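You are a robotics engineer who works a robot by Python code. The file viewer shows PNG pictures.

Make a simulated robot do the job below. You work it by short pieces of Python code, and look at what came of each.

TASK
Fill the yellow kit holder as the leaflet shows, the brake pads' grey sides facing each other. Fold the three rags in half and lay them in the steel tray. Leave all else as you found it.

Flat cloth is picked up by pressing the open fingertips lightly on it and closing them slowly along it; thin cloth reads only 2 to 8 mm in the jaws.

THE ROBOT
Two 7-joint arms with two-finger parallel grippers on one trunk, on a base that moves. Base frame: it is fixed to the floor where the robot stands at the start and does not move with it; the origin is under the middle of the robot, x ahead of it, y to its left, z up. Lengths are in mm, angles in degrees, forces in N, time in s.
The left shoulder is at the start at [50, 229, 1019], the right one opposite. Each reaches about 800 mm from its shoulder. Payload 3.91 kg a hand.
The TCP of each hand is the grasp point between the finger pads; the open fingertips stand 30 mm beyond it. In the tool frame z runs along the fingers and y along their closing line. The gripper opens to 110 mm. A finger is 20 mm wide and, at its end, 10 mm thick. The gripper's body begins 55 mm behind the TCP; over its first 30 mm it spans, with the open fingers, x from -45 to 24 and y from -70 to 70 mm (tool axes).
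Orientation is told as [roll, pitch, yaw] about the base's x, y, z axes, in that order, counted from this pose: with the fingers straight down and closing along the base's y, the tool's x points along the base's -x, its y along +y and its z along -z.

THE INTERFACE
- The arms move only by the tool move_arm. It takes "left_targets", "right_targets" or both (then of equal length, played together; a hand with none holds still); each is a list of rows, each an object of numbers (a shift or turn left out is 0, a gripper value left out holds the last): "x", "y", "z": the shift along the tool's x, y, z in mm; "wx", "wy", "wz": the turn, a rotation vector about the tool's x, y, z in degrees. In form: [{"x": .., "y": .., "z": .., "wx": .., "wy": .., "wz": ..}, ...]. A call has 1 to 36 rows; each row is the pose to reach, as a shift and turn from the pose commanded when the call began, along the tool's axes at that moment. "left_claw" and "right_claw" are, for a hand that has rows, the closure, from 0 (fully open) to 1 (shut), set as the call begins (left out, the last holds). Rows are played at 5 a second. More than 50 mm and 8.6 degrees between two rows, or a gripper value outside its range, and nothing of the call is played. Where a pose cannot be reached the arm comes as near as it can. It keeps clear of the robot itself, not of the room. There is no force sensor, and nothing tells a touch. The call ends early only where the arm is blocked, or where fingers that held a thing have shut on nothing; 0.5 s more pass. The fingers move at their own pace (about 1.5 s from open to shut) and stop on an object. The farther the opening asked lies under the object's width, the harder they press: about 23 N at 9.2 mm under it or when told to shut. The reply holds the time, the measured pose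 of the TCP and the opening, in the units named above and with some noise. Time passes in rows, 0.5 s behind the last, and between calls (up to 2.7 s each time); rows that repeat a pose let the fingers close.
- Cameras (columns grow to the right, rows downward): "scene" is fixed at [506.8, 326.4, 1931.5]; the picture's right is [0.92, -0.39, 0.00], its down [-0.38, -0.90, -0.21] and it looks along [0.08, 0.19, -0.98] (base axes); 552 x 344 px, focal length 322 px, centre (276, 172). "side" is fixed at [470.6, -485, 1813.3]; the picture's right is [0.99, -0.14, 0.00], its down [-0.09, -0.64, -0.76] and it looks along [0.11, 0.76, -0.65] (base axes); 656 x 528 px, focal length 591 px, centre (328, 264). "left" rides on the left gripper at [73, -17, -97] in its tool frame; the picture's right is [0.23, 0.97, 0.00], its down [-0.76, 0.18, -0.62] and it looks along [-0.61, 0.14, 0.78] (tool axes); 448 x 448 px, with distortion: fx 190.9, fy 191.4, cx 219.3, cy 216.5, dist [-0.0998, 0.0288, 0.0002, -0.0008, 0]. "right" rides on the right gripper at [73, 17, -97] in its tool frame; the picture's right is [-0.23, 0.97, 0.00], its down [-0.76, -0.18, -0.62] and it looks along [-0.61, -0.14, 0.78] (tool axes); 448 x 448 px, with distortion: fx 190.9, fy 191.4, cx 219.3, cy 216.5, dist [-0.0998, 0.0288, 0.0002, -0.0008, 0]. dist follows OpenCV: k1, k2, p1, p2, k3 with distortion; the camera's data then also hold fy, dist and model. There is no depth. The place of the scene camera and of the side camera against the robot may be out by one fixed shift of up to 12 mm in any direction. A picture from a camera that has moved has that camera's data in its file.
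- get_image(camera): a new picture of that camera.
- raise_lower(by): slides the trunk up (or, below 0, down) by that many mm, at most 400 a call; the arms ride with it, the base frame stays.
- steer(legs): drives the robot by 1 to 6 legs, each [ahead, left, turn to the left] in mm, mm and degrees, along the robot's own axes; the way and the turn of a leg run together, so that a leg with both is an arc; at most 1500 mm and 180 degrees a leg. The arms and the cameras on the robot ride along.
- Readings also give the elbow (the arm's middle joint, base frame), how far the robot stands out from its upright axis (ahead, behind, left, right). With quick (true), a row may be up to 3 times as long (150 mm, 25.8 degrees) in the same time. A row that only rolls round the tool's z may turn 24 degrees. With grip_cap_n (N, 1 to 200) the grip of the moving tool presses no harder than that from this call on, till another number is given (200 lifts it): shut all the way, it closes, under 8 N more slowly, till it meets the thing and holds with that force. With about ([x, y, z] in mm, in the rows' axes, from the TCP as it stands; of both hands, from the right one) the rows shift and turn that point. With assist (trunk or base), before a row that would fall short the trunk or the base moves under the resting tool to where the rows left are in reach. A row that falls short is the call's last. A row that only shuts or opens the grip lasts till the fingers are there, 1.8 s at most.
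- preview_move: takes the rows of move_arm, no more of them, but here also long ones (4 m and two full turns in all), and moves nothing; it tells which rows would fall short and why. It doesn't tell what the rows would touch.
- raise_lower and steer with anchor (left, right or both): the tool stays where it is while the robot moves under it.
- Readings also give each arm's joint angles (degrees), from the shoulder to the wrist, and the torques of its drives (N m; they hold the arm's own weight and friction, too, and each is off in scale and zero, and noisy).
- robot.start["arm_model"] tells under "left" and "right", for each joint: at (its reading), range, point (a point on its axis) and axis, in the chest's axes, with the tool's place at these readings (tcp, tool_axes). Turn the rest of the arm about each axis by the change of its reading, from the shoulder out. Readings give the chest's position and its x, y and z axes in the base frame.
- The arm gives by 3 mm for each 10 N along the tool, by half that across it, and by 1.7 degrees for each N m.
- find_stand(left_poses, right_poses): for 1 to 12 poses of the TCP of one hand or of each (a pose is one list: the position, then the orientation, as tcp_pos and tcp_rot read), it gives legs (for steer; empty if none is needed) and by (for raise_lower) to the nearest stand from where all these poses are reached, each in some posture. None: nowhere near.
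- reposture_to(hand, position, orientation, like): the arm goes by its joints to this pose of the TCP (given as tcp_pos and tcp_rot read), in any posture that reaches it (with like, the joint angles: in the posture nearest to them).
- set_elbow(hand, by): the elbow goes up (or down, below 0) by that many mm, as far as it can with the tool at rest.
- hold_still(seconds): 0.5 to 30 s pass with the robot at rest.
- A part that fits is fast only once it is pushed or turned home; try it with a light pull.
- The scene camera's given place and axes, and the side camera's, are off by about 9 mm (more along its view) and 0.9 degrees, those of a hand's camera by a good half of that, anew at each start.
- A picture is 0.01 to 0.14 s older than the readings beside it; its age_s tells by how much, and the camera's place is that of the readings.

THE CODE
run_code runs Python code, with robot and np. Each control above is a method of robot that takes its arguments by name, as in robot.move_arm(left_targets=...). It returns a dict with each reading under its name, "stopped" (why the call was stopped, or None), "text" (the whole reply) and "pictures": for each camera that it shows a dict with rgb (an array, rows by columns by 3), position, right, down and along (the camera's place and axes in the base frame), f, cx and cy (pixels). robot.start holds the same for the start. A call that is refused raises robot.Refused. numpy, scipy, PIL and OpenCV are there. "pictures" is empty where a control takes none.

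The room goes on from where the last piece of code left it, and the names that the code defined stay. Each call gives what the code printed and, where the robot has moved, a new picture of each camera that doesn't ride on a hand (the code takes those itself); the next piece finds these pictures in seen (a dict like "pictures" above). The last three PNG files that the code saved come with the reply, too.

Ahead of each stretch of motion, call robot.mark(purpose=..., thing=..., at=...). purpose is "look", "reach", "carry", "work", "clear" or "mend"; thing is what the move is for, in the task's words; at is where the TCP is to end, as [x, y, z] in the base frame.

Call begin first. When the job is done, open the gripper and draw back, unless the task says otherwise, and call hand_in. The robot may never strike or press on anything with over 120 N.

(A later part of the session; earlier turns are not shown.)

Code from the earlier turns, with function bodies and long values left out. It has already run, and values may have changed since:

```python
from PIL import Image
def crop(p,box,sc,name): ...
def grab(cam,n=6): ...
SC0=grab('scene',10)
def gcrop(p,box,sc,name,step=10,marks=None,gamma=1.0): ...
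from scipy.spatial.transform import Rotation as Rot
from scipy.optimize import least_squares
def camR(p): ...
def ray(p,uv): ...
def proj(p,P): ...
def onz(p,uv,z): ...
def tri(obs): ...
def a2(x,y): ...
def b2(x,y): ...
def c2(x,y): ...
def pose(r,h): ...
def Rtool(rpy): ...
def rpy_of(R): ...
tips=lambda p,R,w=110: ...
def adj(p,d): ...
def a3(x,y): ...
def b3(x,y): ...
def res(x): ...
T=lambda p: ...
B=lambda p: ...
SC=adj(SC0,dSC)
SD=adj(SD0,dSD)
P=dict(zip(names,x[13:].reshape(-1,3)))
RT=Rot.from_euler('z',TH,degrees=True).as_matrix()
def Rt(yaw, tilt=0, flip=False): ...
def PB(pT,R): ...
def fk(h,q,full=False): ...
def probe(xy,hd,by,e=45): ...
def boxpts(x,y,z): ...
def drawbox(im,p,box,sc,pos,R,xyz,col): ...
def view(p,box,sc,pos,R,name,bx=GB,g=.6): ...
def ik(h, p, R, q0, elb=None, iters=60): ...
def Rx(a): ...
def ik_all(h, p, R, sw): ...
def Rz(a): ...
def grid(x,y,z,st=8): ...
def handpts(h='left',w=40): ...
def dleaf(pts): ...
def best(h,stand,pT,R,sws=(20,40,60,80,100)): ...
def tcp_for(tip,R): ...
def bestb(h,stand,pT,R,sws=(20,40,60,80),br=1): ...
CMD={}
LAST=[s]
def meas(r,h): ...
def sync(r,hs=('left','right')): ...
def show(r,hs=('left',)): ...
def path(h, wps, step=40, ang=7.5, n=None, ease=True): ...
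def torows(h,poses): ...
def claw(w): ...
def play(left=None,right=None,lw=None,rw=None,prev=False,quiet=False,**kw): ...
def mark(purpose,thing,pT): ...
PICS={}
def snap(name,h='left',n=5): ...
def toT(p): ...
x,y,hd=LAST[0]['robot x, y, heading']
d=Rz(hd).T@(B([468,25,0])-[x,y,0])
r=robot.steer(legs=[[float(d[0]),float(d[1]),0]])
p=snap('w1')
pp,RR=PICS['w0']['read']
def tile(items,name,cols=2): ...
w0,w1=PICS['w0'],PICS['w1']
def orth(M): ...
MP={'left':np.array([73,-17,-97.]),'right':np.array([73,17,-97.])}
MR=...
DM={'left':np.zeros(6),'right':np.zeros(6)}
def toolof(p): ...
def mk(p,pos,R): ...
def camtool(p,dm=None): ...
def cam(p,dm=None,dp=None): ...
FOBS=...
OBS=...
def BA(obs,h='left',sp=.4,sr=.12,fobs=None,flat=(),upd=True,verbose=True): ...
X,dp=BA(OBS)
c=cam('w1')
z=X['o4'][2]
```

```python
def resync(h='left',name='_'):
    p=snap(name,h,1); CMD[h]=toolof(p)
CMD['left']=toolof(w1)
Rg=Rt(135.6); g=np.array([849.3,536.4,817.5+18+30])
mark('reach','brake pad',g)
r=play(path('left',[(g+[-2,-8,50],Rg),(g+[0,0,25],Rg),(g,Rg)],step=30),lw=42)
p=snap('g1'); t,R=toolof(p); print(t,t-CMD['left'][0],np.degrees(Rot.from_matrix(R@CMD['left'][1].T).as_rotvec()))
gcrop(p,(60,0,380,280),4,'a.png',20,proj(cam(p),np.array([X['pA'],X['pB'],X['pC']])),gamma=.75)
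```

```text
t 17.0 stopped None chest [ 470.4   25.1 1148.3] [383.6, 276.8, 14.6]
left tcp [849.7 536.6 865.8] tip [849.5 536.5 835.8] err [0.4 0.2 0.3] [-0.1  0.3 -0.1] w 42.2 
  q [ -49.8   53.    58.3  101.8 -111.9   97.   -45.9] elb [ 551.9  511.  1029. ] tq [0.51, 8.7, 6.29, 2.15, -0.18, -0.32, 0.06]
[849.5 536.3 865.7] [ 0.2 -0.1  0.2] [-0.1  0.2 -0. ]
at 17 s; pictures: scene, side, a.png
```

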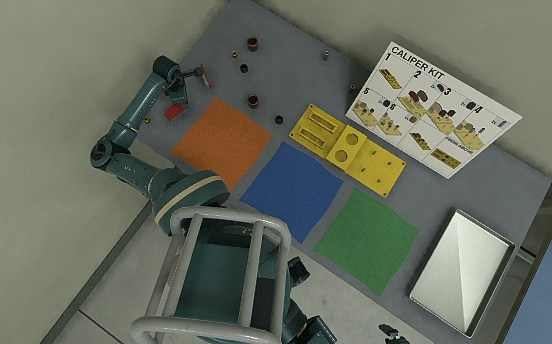

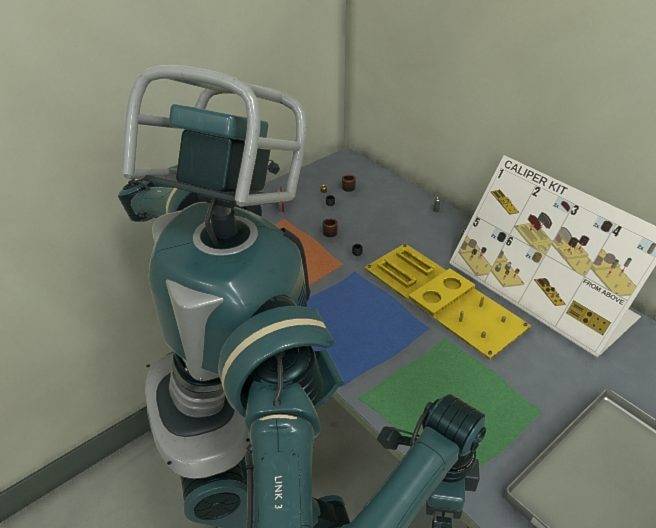

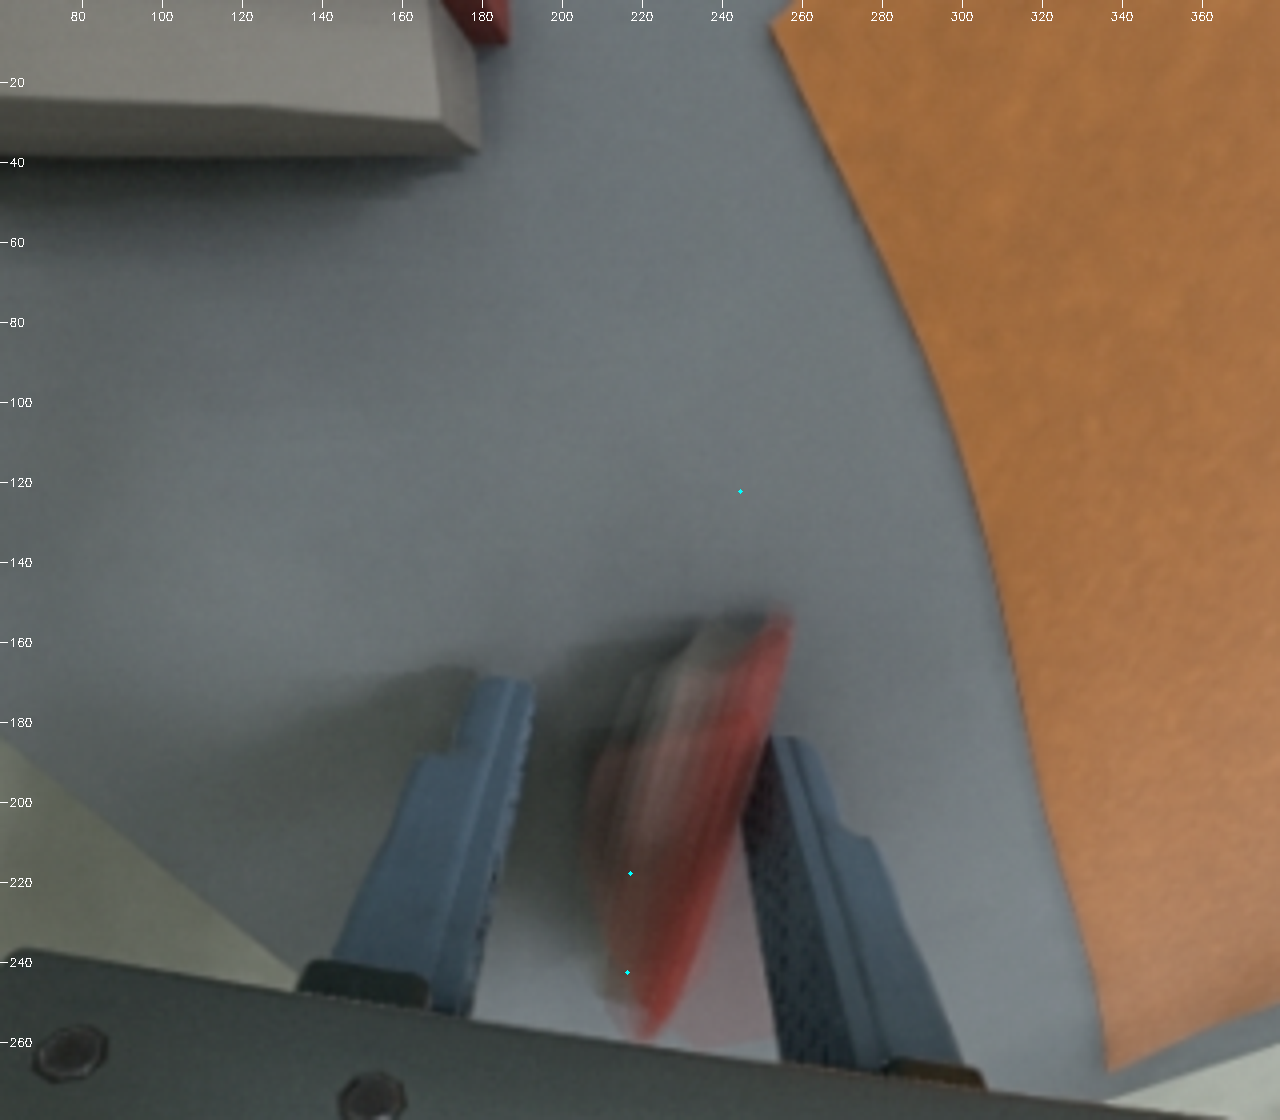

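```python
p=snap('g1b',n=3)
gcrop(p,(60,0,380,300),3.6,'a.png',20,proj(cam(p),np.array([X['pA'],X['pB'],X['pC']])),gamma=.75)
sc=grab('scene',4)
tile([(sc,(130,50,230,150),6),(seen['scene'],(130,50,230,150),6),(SC0,(130,50,230,150),6)],'b.png')
print(r['text'])
```

```text
t: 17.0
left_tcp_pos: [425.9, 910.2, 865.8]
left_tcp_rot: [0.3, -0.1, 168.2]
left_gripper_width: 42.2
left_joint angles: [-49.8, 53.0, 58.3, 101.8, -111.9, 97.0, -45.9]
left_joint torques: [0.51, 8.7, 6.29, 2.15, -0.18, -0.32, 0.06]
left_elbow: [189.0, 728.0, 1029.0]
right_tcp_pos: [693.9, -58.5, 979.8]
right_tcp_rot: [0.1, -0.2, -15.5]
right_gripper_width: 109.9
right_joint angles: [99.6, 113.4, -91.8, 141.0, -87.0, 97.2, -122.3]
right_joint torques: [1.76, -2.68, 4.73, 0.26, 0.16, -0.03, -0.13]
right_elbow: [459.9, -244.0, 1130.0]
left joints allow a turn about the tool's z of: [130.0, -230.0]
trunk travel left (down, up): [-368.0, 135.0]
robot x, y, heading: [383.6, 276.8, 14.6]
stands out: [300.0, 300.0, 670.0, 580.0]
chest position: [382.5, 274.9, 1148.3]
chest axes: [[0.9692, 0.2463, 0.0001], [-0.2463, 0.9692, 0.0001], [-0.0001, -0.0001, 1.0]]
at 17 s; pictures: a.png, b.png
```

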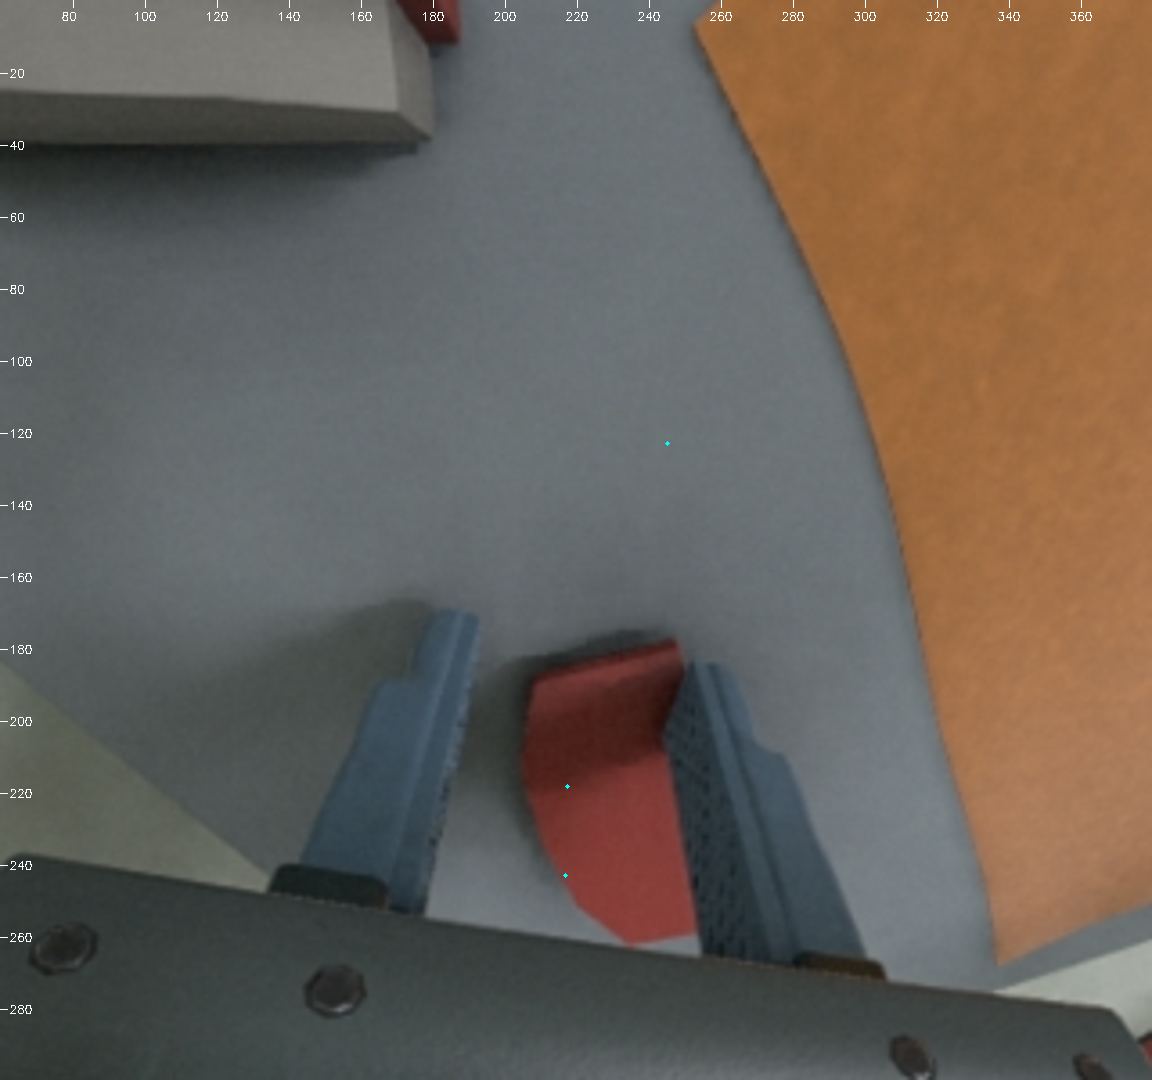

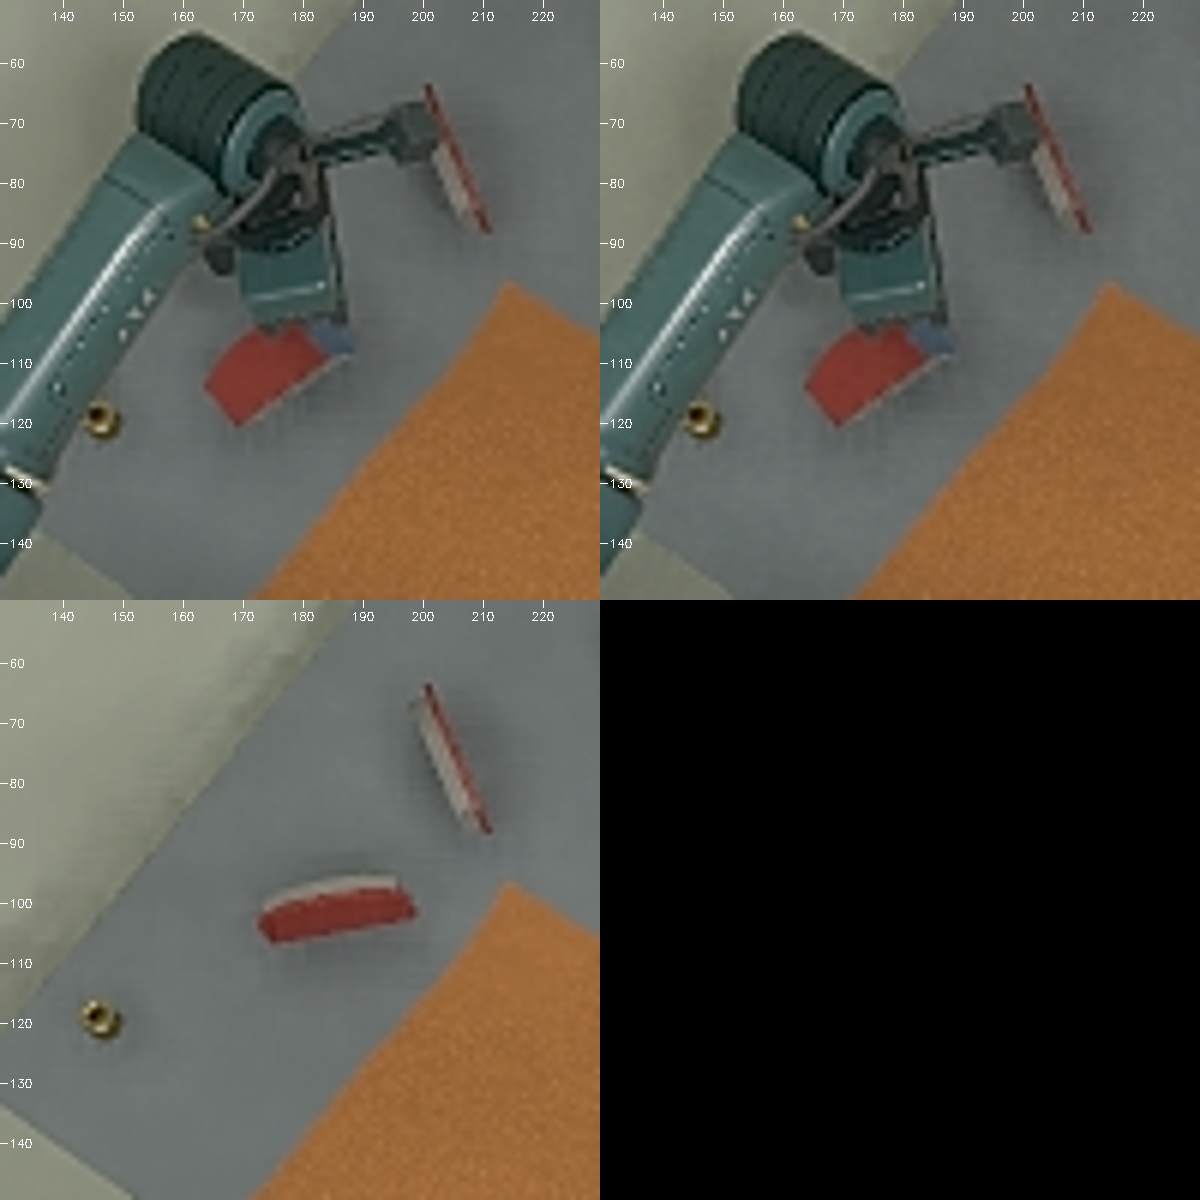

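```python
keep=CMD['left']; CMD['left']=toolof(w1)
for pp,_ in path('left',[(g+[-2,-8,50],Rg),(g+[0,0,25],Rg),(g,Rg)],step=30): print(pp)
CMD['left']=keep
p=PICS['g1b']
tile([(p,(150,0,210,60),10),(p,(230,0,290,60),10),(p,(195,160,255,220),10),(p,(205,215,265,275),10)],'a.png')
tile([(p,(160,155,220,215),10),(p,(305,220,365,280),10),(w1,(135,50,195,110),10),(w1,(160,220,220,280),10)],'b.png')
```

```text
[840.  469.8 948. ]
[843.1 499.  939.3]
[845.8 520.  925.2]
[848.4 532.9 906.6]
[849.3 536.4 879.2]
[849.3 536.4 865.5]
at 17 s; pictures: a.png, b.png
```

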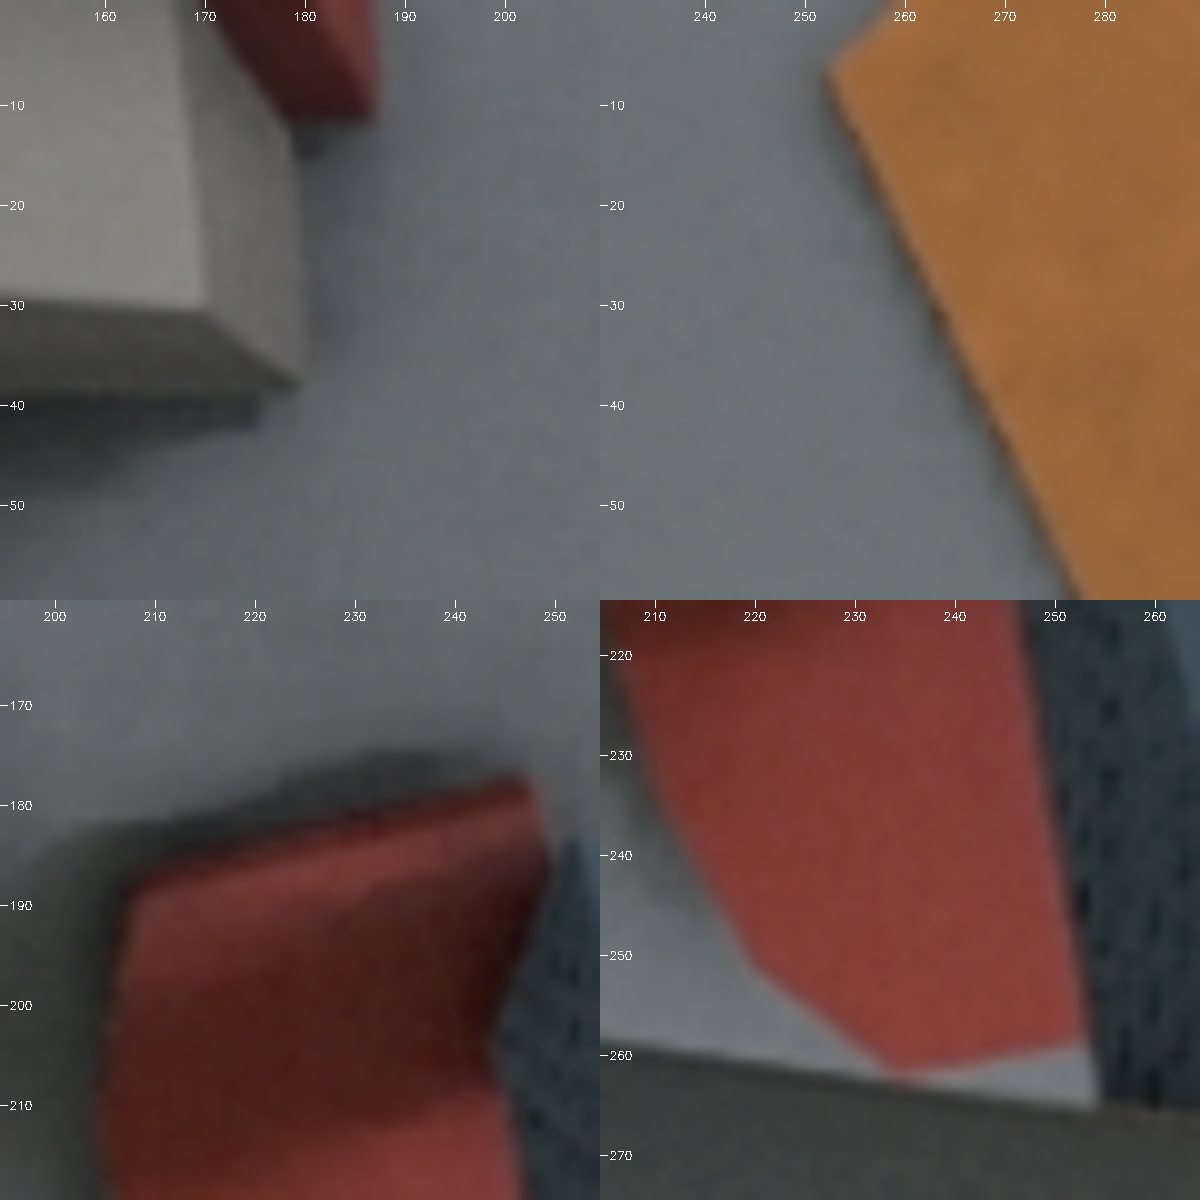

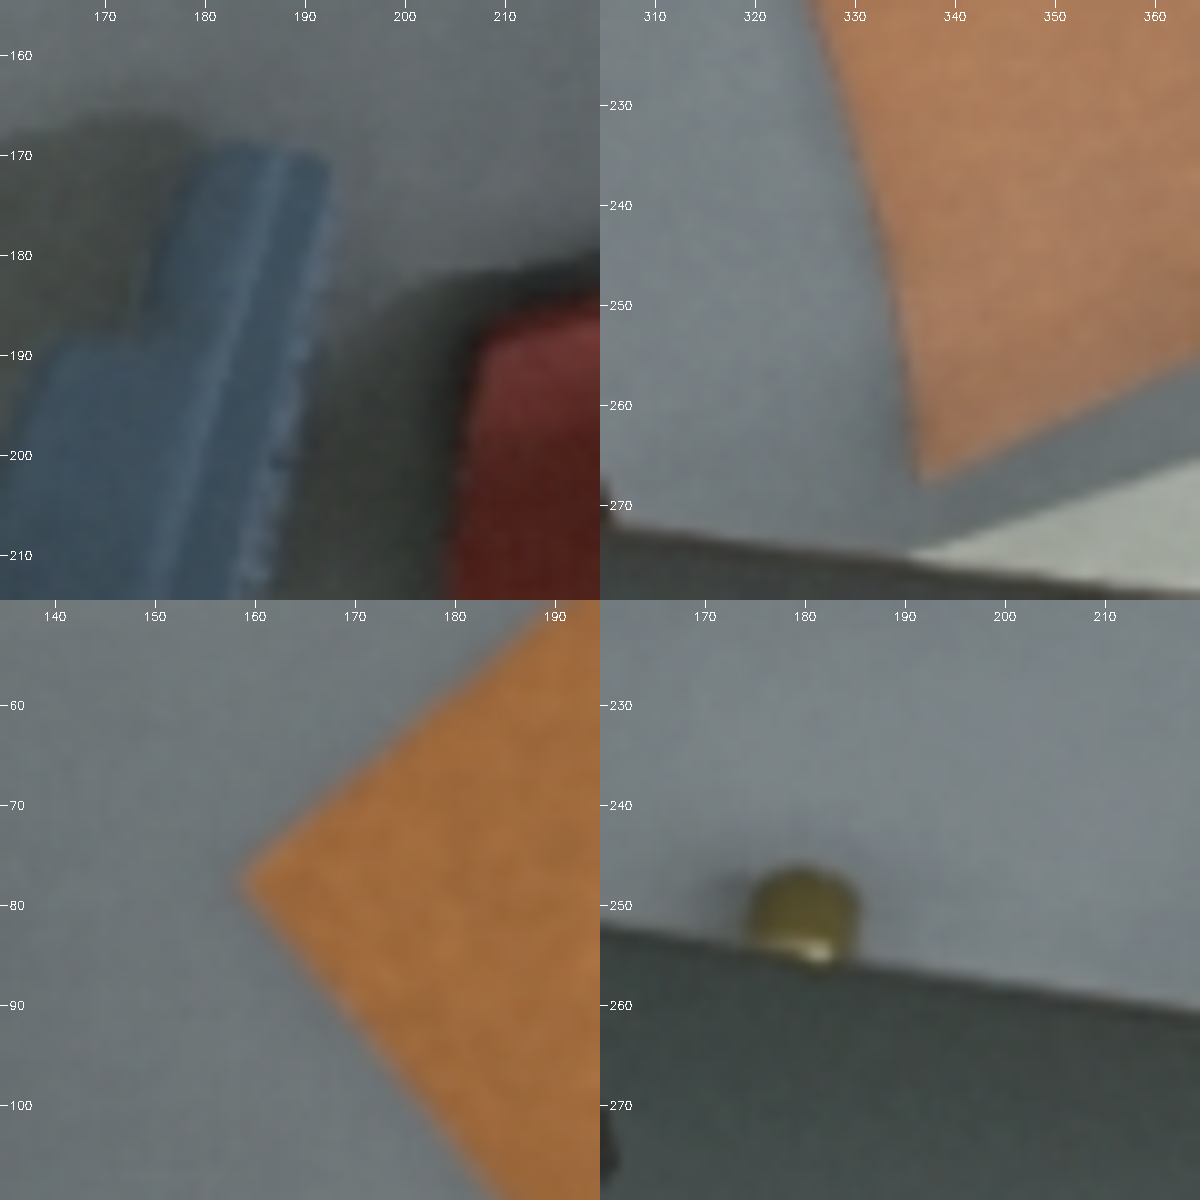

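```python
OBS+=[('g1b','o4',(336.6,268.3)),('g1b','o1',(252,6.3)),('w1','o1',(158.3,77.3)),('g1b','p2r',(187.3,11.7)),('w1','p2r',(124.8,80.7)),('g1b','p2gb',(179.7,38.5)),('w1','p2gb',(123.5,93)),('g1b','p2gt',(169.8,30.3)),('w1','p2gt',(111,96.7))]
FOBS+=[((10,-21.1,30),(193.2,170.3)),((10,21.1,30),(251.7,183)),((-10,21.1,30),(243.3,204.3))]
X,dp=BA(OBS,flat=[('o1','o4'),('pA','pB','p2r')])
print([ (proj(camtool(w1),np.array(a,float))-b) for a,b in FOBS]); print(dp)
c=cam('g1b'); z=X['pA'][2]+15
A_,B_,C_,D_=[onz(c,uv,z) for uv in [(248,179.7),(208.3,189.3),(234.3,262),(252.5,259)]]
print(A_,B_,C_,D_,np.linalg.norm(A_-B_),np.linalg.norm(C_-B_),np.degrees(np.arctan2(*(C_-B_)[1::-1])))
print([onz(c,uv,z) for uv in [(204.5,215),(210,234),(219.7,251)]])
c=cam('w1'); print([onz(c,uv,X['pA'][2]+31) for uv in [(7.3,76.3),(11.5,83.3),(109.5,76.7),(110.8,83)]],[onz(c,uv,X['pA'][2]) for uv in [(124,75.2),(124.8,80.7),(123.5,93)]])
```

```text
dm [-2.48, 0.28, 3.99, -0.06, -0.38, 0.26] sd [0.62, 0.57, 0.45, 0.19, 0.27, 0.15] cost 14.2 max px 0.48
  o1 [926.7 469.6 818.5] [0.5 0.5 1.1]
  o4 [662.8 474.5 818.6] [1.1 0.7 1.1]
  p2gb [936.9 510.2 815.4] [0.6 0.6 2.1]
  p2gt [936.5 510.  844.7] [0.6 0.6 1.8]
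  p2r [943.2 499.9 816.9] [0.6 0.5 1.4]
  pA [875.9 499.8 817. ] [0.6 0.7 1.4]
  pB [811.7 561.1 816.8] [0.7 1.  1.4]
  pC [811.2 562.7 847. ] [0.6 1.1 1.5]
[array([ 0.1, -0.3]), array([-0.2,  1. ]), array([0. , 0.2]), array([-0.2,  0.5]), array([ 0.6, -0.2]), array([-0.3, -0.8]), array([-0.1, -0.2])]
{'g1b': array([ 0.2,  0.1,  0.2, -0. , -0. , -0. ]), 'w0': array([-0. , -0.3, -0.1, -0.1,  0. , -0.1]), 'w1': array([-0.2,  0.2, -0.1,  0.1,  0. ,  0. ])}
[843.  515.9 832. ] [851.5 545.7 832. ] [762.6 571.4 832. ] [756.8 552.7 832. ] 30.930313504868135 92.56255434459686 163.84527779256416
[array([832.2, 562.3, 832. ]), array([811. , 570.7, 832. ]), array([786. , 575.4, 832. ])]
[array([994.8, 572.3, 848. ]), array([991. , 574.9, 848. ]), array([947.2, 497.1, 848. ]), array([943.4, 499.8, 848. ])] [array([947.4, 497. , 817. ]), array([943.6, 499.8, 817. ]), array([936.7, 509.2, 817. ])]
at 17 s; pictures: none, as the robot has not moved
```

```python
ZT=817.0
stand=(470.4,25.1,1148.3,-18.3)
for nm,tip,R in [('across',(805,548,820),Rt(164)),('set',(870,390,823),Rt(205)),('ends',(868,394,829),Rt(-65,45)),('ends40',(868,394,829),Rt(-65,40)),('final',(995,85,845),Rt(0,45,True)),('final50',(995,85,845),Rt(0,50,True))]:
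    p=tcp_for(tip,R); hp=p+handpts(w=100)@R.T; print(nm,'minz',hp[:,2].min().round(),'maxl',hp[:,1].max().round(),bestb('left',stand,p,R,(40,60,80,100)))
```

```text
across minz 850.0 maxl 620.0 [(40, -1, [-26, 34, 63, 105, -137, 116, -37], [552, 436, 922]), (60, 12, [-44, 41, 62, 105, -121, 103, -26], [518, 479, 981]), (80, 3, [-63, 48, 63, 105, -108, 89, -19], [507, 511, 1054]), (100, -20, [-86, 55, 69, 105, -97, 73, -16], [519, 529, 1131])]
set minz 853.0 maxl 463.0 [(40, -4, [-15, 36, 36, 120, -135, 119, 35], [603, 423, 908]), (60, 9, [-29, 50, 35, 120, -121, 106, 47], [593, 483, 972]), (80, 19, [-47, 63, 40, 120, -110, 90, 55], [600, 522, 1051]), (100, -19, [-85, 74, 65, 120, -102, 73, 59], [623, 535, 1135])]
ends minz 841.0 maxl 589.0 [(40, 14, [-26, 28, 58, 104, -95, 101, 105], [540, 412, 904]), (60, 25, [-41, 37, 54, 104, -83, 85, 105], [512, 461, 959]), (80, 9, [-57, 46, 52, 104, -70, 70, 101], [507, 501, 1027]), (100, -11, [-77, 55, 55, 104, -54, 56, 93], [525, 527, 1100])]
ends40 minz 844.0 maxl 577.0 [(40, 13, [-25, 29, 58, 107, -100, 102, 108], [543, 415, 905]), (60, 25, [-41, 38, 54, 107, -88, 86, 109], [515, 464, 963]), (80, 8, [-58, 47, 53, 107, -76, 70, 106], [510, 504, 1033]), (100, -13, [-79, 56, 57, 107, -61, 55, 100], [528, 529, 1107])]
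final minz 857.0 maxl 153.0 [(40, -13, [17, 31, -36, 124, 177, 93, 58], [725, 342, 893]), (60, -9, [32, 44, -55, 124, -173, 92, 76], [781, 376, 955]), (80, 0, [56, 50, -83, 124, -164, 88, 94], [830, 384, 1030]), (100, 8, [82, 48, -113, 124, -156, 82, 111], [866, 364, 1110])]
final50 minz 854.0 maxl 153.0 [(40, -7, [14, 32, -37, 124, 171, 89, 60], [715, 347, 891]), (60, -16, [30, 44, -57, 124, 180, 91, 78], [775, 379, 950]), (80, -7, [54, 50, -85, 124, -171, 89, 96], [827, 383, 1024]), (100, 1, [80, 47, -114, 124, -163, 85, 114], [867, 360, 1102])]
at 17 s; pictures: none, as the robot has not moved
```

```python
def tipof(h='left'): return CMD[h][0]+30*CMD[h][1][:,2]
def marks_rect(c,ang,L,W,z):
    e=np.array([np.cos(np.radians(ang)),np.sin(np.radians(ang))]); n=np.array([-e[1],e[0]])
    return np.array([[*(np.array(c)+a*e*L/2+b*n*W/2),z] for a in(-1,1) for b in(-1,1)])
Rg=Rt(163.8); g=np.array([804.8,548.2,ZT+3.5+30]); c0=CMD['left'][0]
mark('mend','brake pad',g)
r=play(path('left',[(c0+[0,0,22],None),(g+[0,0,42],Rg)],step=16,ang=6),lw=64)
p=snap('m1'); gcrop(p,(100,40,380,280),4,'a.png',20,proj(cam(p),np.array([A_,B_,C_,D_])),gamma=.75)
```

```text
t 19.4 stopped None chest [ 470.5   25.3 1148.3] [383.6, 276.9, 14.6]
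left tcp [804.8 548.8 893.4] tip [804.8 548.8 863.4] err [-0.   0.6  0.9] [-0.  -0.1 -0.1] w 64.0 
  q [ -50.6   45.1   68.4  107.7 -113.6  105.1  -23. ] elb [ 517.2  496.4 1011.9] tq [-1.96, 8.53, 5.76, 2.33, 0.02, -0.04, -0.03]
at 19 s; pictures: scene, side, a.png
```

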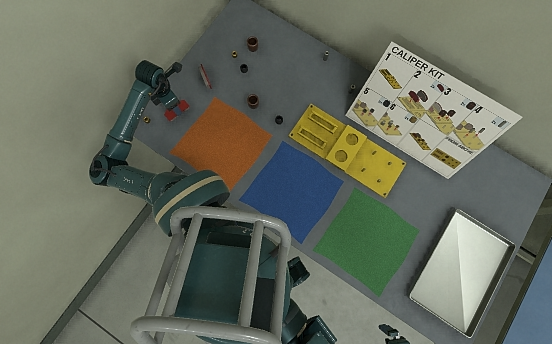

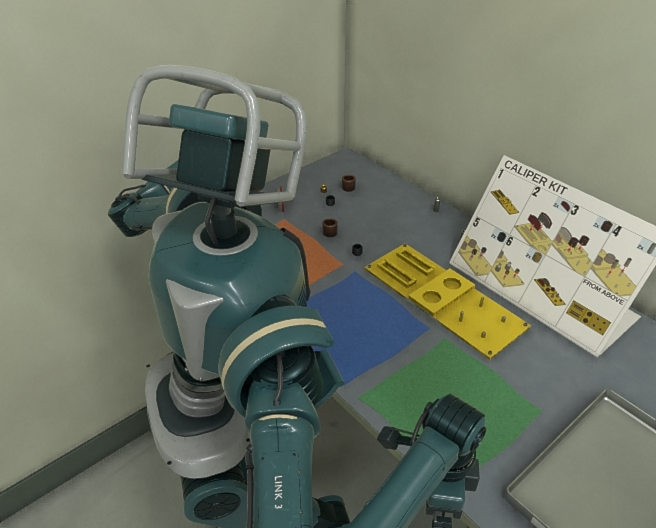

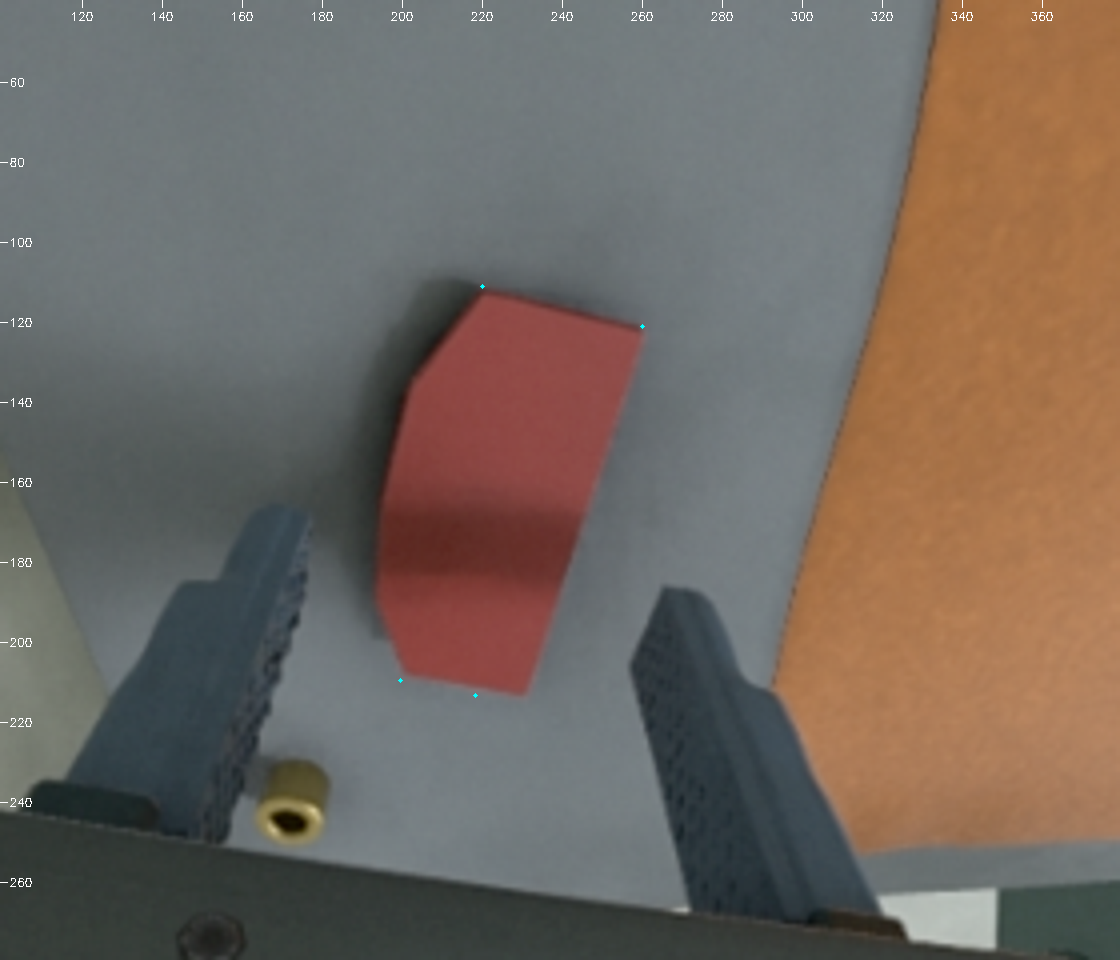

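```python
OBS+=[('g1b','lA',(248,179.7)),('m1','lA',(260.5,122.8)),('g1b','lB',(208.3,189.3)),('m1','lB',(220.3,112.2)),('g1b','lC',(234.3,262)),('m1','lC',(200.5,207.5)),('g1b','lE',(219.7,251)),('m1','lE',(193.3,189.5))]
FOBS+=[((10,-32,30),(177.3,167.3)),((10,32,30),(265.3,185.7)),((-10,32,30),(256.7,205.7))]
X,dp=BA(OBS,flat=[('o1','o4'),('pA','pB','p2r'),('lA','lB','lC','lE')])
c=cam('m1',dp=dp['m1']); z=X['lA'][2]
pts=[onz(c,uv,z) for uv in [(260.5,122.8),(220.3,112.2),(202.5,134.5),(194.3,163),(193.3,189.5),(200.5,207.5),(231,213.2)]]
e=pts[-1]-pts[0]; e/=np.linalg.norm(e); n=np.array([e[1],-e[0],0]); print(np.degrees(np.arctan2(e[1],e[0])),[((q-pts[0])@np.array([e,n]).T) for q in pts],(pts[0]+pts[-1])/2)
print('nut1',onz(c,(171.8,243.8),ZT+18))
```

```text
dm [-2.89, 0.35, 3.86, -0.08, -0.2, 0.3] sd [0.56, 0.54, 0.41, 0.19, 0.24, 0.14] cost 29.8 max px 0.8800000000000001
  lA [842.6 515.7 832. ] [0.6 0.4 1.4]
  lB [851.3 545.6 832. ] [0.6 0.5 1.4]
  lC [765.  570.4 832.3] [1.3 0.7 1.4]
  lE [786.8 574.7 832.2] [1.1 0.7 1.4]
  o1 [926.6 469.2 818.2] [0.5 0.5 1. ]
  o4 [662.9 474.3 818.3] [1.  0.7 1. ]
  p2gb [936.8 509.9 815.1] [0.6 0.6 2. ]
  p2gt [936.4 509.8 844.3] [0.6 0.6 1.7]
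  p2r [943.1 499.5 817. ] [0.6 0.5 1.3]
  pA [876.  499.3 817.1] [0.6 0.7 1.3]
  pB [811.8 560.5 816.9] [0.7 0.9 1.3]
  pC [811.3 562.3 846.9] [0.6 1.1 1.5]
164.11270907785072 [array([0., 0.]), array([-0.3, 31.4]), array([18.5, 41.5]), array([43.4, 44.3]), array([69.6, 41.5]), array([88.6, 31.6]), array([88.9, -0. ])] [799.5 527.8 832. ]
nut1 [718.3 609.3 835. ]
at 19 s; pictures: none, as the robot has not moved
```

```python
def grip(h='left',w=0,n=1,**kw):
    return play(**{h:[CMD[h]]*n,h[0]+'w':w},**kw)
def down(h,p,R=None,step=15,**kw): return play(**{h:path(h,[(p,R)],step=step)},**kw)
Rg=Rt(164.1); g=np.array([805.6,549.1,ZT+3.5+30])
r=down('left',g,Rg,step=14)
r=grip()
p=snap('m2'); gcrop(p,(100,40,380,280),4,'a.png',20,gamma=.75)
```

```text
t 20.8 stopped None chest [ 470.4   25.2 1148.3] [383.6, 276.9, 14.6]
left tcp [806.  549.5 850.6] tip [806.  549.5 820.6] err [0.4 0.4 0.1] [0.  0.  0.1] w 64.0 
  q [ -49.7   43.5   61.8  105.  -116.7   98.7  -23.7] elb [ 513.8  490.3 1004. ] tq [-1.73, 8.08, 6.18, 3.29, -0.02, -0.02, 0.03]
t 22.0 stopped None chest [ 470.4   25.2 1148.3] [383.6, 276.9, 14.6]
left tcp [806.  549.3 850.6] tip [806.  549.3 820.6] err [0.4 0.2 0.1] [0.  0.  0.1] w 43.6 
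  q [ -49.7   43.5   61.8  105.1 -116.7   98.8  -23.7] elb [ 513.8  490.3 1004. ] tq [-1.45, 8.59, 6.11, 2.78, 0.01, -0.01, 0.02]
at 22 s; pictures: scene, side, a.png
```

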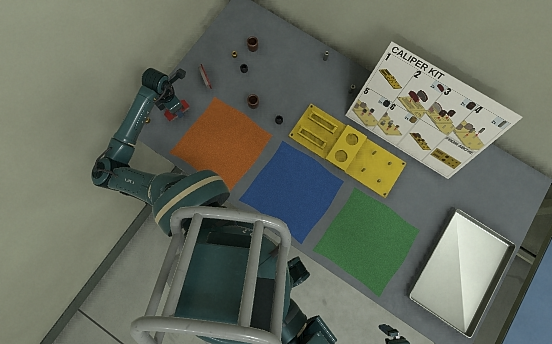

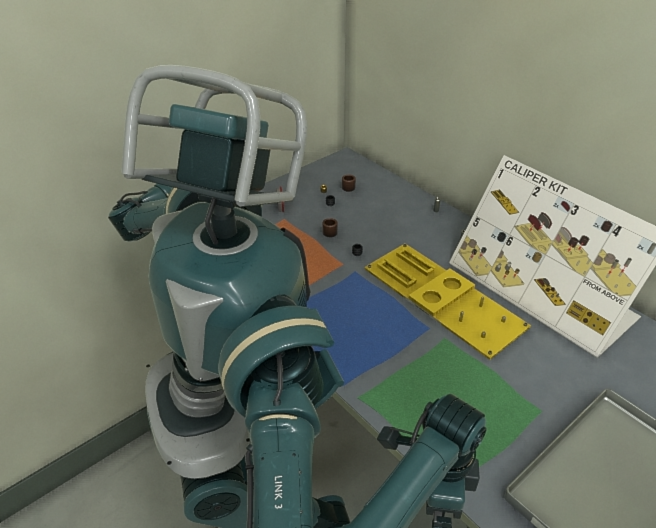

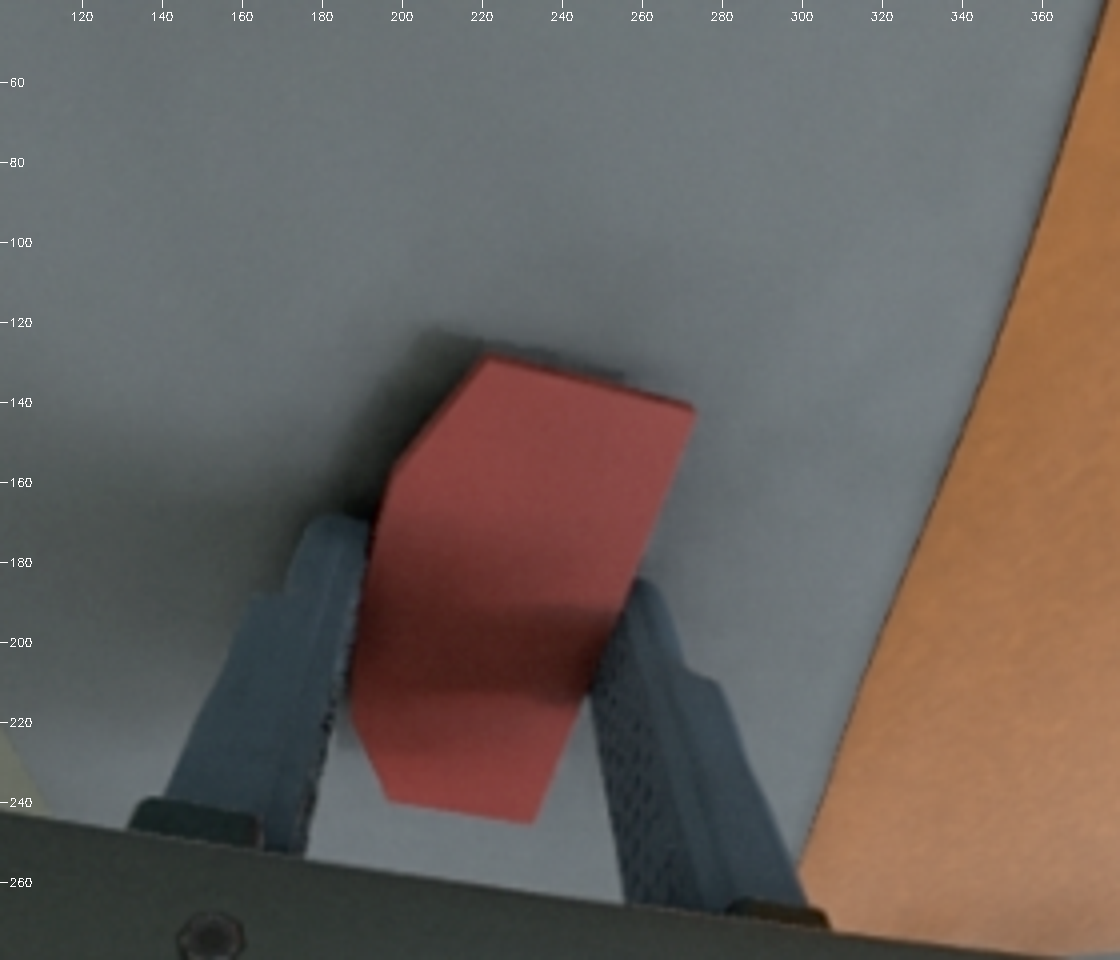

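```python
Rs_=Rt(205); sp=np.array([868,390,ZT+5.3+30]); c0=CMD['left'][0]
mark('mend','brake pad',sp)
r=play(path('left',[(c0+[0,0,25],None),((c0+sp)/2+[0,0,40],Rt(185)),(sp+[0,0,28],Rs_)],step=26,ang=6))
r=down('left',sp,Rs_,step=12)
r=grip(w=62)
p=snap('m3'); gcrop(p,(0,0,448,280),2.8,'a.png',20,gamma=.75)
```

```text
t 24.3 stopped None chest [ 470.5   25.3 1148.1] [383.6, 276.9, 14.6]
left tcp [868.7 390.3 881.2] tip [868.6 390.4 851.2] err [0.7 0.3 0.9] [ 0.1  0.  -0.2] w 43.6 
  q [ -39.8   59.2   41.9  121.8 -111.1  100.2   52.7] elb [ 597.4  511.5 1025.1] tq [2.75, 8.84, 6.82, 2.11, 0.01, -0.04, 0.0]
t 25.5 stopped None chest [ 470.6   25.3 1148.1] [383.6, 276.9, 14.6]
left tcp [868.3 390.8 852.6] tip [868.2 390.9 822.6] err [0.3 0.8 0.3] [ 0.1  0.  -0.2] w 43.6 
  q [ -40.1   58.3   37.3  120.  -114.2   95.8   51.9] elb [ 594.  510. 1021.] tq [2.62, 8.79, 6.34, 2.96, -0.07, -0.06, 0.0]
t 26.3 stopped None chest [ 470.4   25.2 1148.1] [383.6, 276.9, 14.6]
left tcp [868.3 390.9 852.6] tip [868.3 391.  822.6] err [0.3 0.9 0.3] [ 0.1  0.  -0.2] w 61.7 
  q [ -40.1   58.3   37.3  120.  -114.2   95.7   51.9] elb [ 594.  510. 1021.] tq [2.68, 8.92, 5.78, 2.64, -0.02, -0.01, 0.03]
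at 26 s; pictures: scene, side, a.png
```

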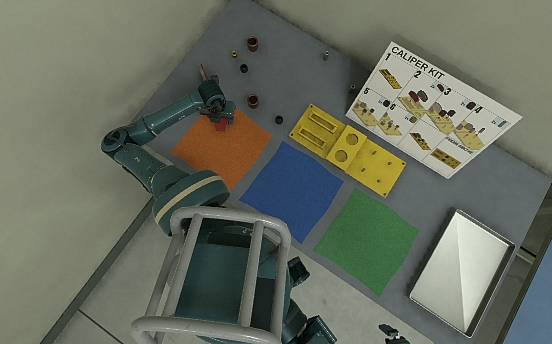

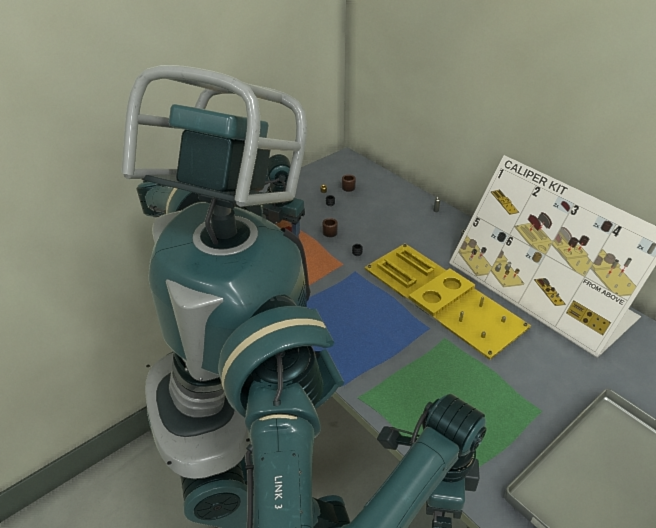

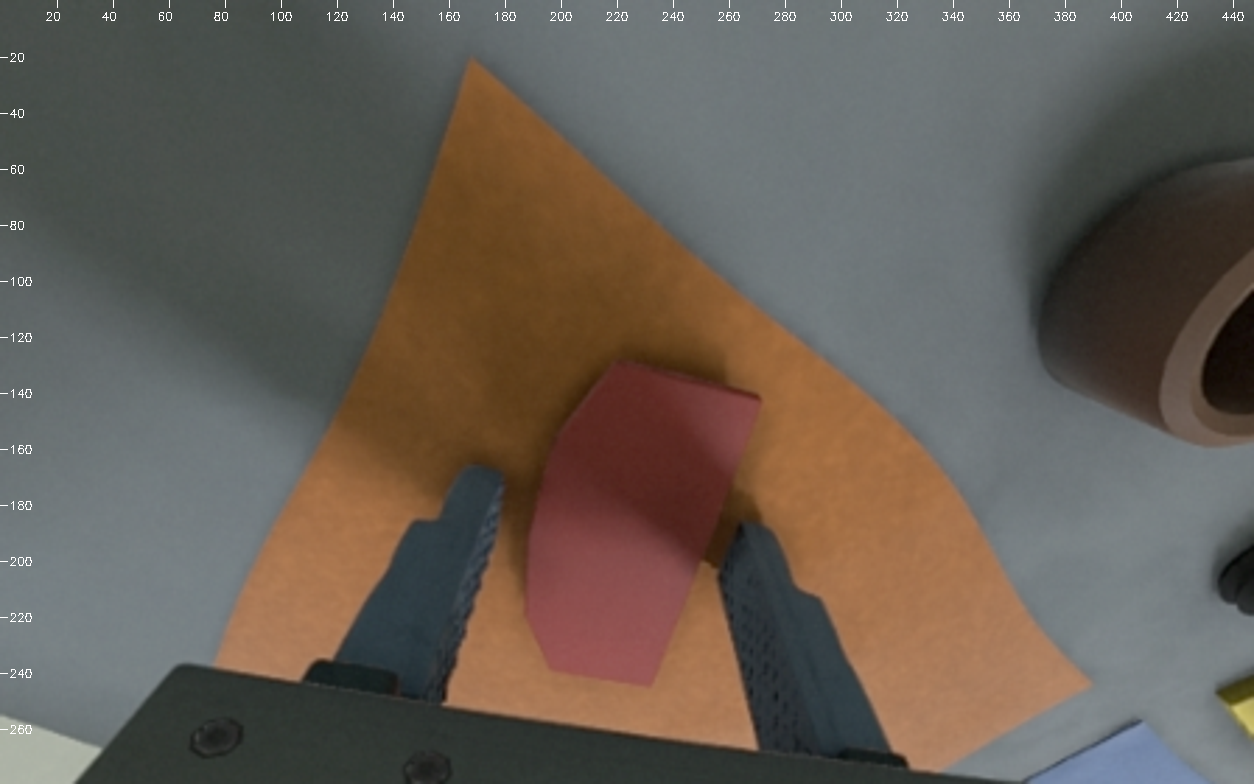

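```python
PADO=np.array([[-44.5,0],[-44.5,31.5],[-25.8,41.5],[0,44.3],[25.8,41.5],[44.5,31.5],[44.5,0]])
def fitflat(c,idx,uvs,x0):
    def f(x):
        e=Rz(x[3]); P_=np.array(x[:3])+np.c_[PADO[idx,0],-PADO[idx,1],np.zeros(len(idx))]@e.T
        return (proj(c,P_)-uvs).ravel()
    so=least_squares(f,x0); return so.x,np.abs(so.fun).max()
print(fitflat(cam('m2'),[0,1,5,6],np.array([(273.3,142.3),(221,128.5),(196,239.5),(233,245.3)]),[800,528,832,164]))
fp,e=fitflat(cam('m3'),[0,1,5,6],np.array([(271.8,142.3),(220,128.7),(195.8,238.5),(232.5,244.7)]),[877,370,833,205]); print(fp,e)
Dn=Rz(fp[3])@[0,-1,0]; yawD=fp[3]-90
TL=50; Re=Rt(yawD-180,TL)
zl=ZT+1.3  # rag top
tipE=np.array([fp[0],fp[1],0])+Dn*19.5+[0,0,zl+11.5]; gE=tcp_for(tipE,Re); print(tipE,gE)
c0=CMD['left'][0]
pp=path('left',[(c0+[0,0,28],None),(gE+[0,0,36],Re)],step=20,ang=7.5)
print(len(pp),[round((q+handpts(w=110)@R_.T)[:,2].min()) for q,R_ in pp])
mark('mend','brake pad',gE)
r=play(pp,lw=110)
p=snap('m4'); pm=np.array(fp[:3])+np.c_[PADO[:,0],-PADO[:,1],np.zeros(7)]@Rz(fp[3]).T
gcrop(p,(0,0,448,280),2.8,'a.png',20,proj(cam(p),pm),gamma=.75)
```

```text
(array([799.3, 528.1, 832. , 164. ]), np.float64(0.27856524409125427))
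[876.2 370.5 832.9 204.8] 0.3014362662798078
[868.  388.2 829.8] [858.4 409.  849.1]
16 [865, 880, 877, 874, 872, 869, 868, 867, 866, 866, 866, 867, 869, 871, 869, 867]
t 29.9 stopped None chest [ 470.5   25.3 1148.4] [383.6, 276.9, 14.6]
left tcp [858.5 410.  885.4] tip [868.2 389.1 866.2] err [0.1 1.  0.3] [-0.3 -0.1  0.1] w 109.9 
  q [-35.7  33.8  59.2 105.  -81.1  93.  107.2] elb [519.1 446.5 941. ] tq [0.12, 9.21, 5.0, 3.99, 0.6, -0.13, -0.02]
at 30 s; pictures: scene, side, a.png
```

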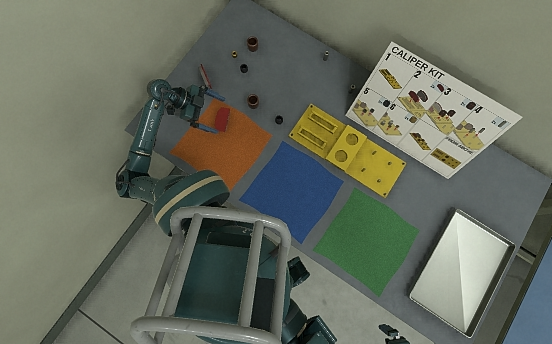

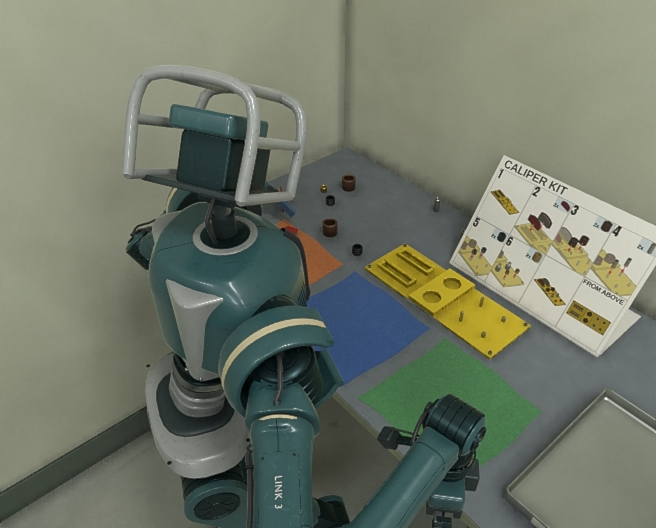

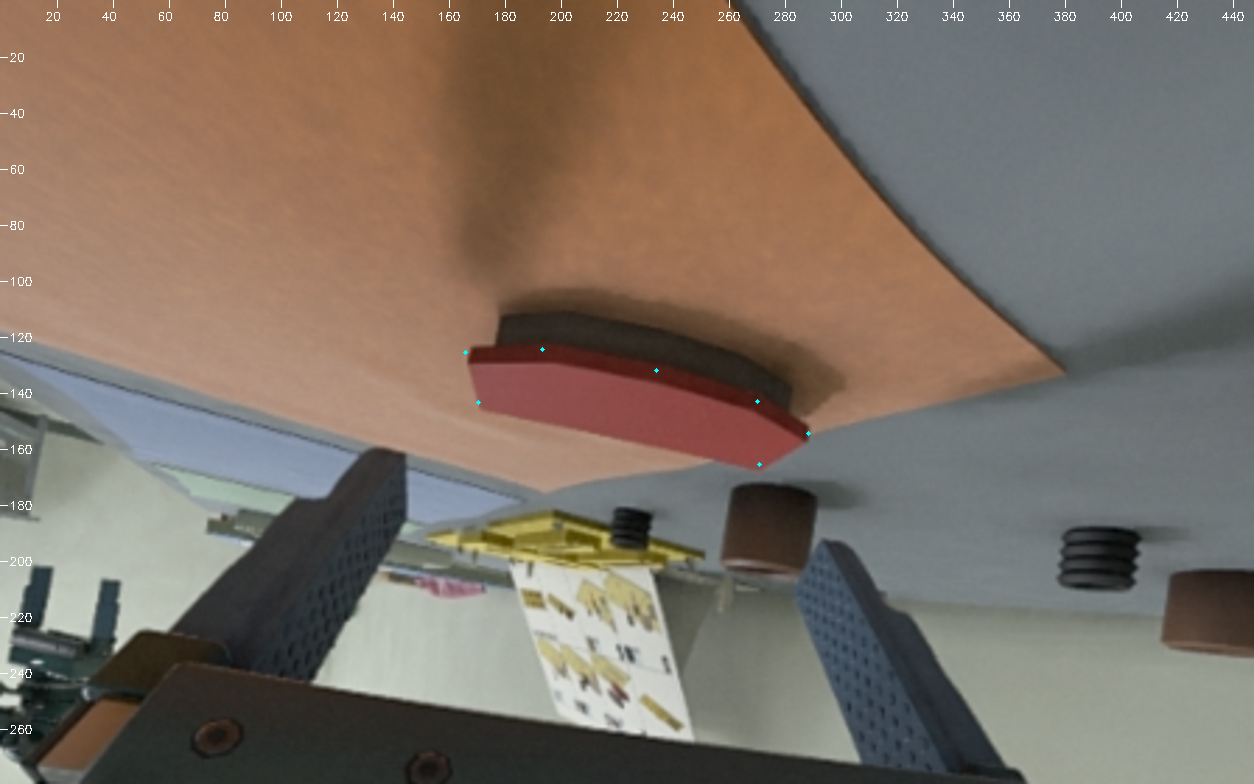

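```python
print(proj(cam(p),pm))
gcrop(p,(155,100,300,180),8,'a.png',10,gamma=.6)
```

```text
[[270.8 165.4]
 [288.2 154.3]
 [270.1 143. ]
 [233.9 131.7]
 [193.4 124.4]
 [165.7 125.4]
 [170.5 143.1]]
at 30 s; pictures: a.png
```

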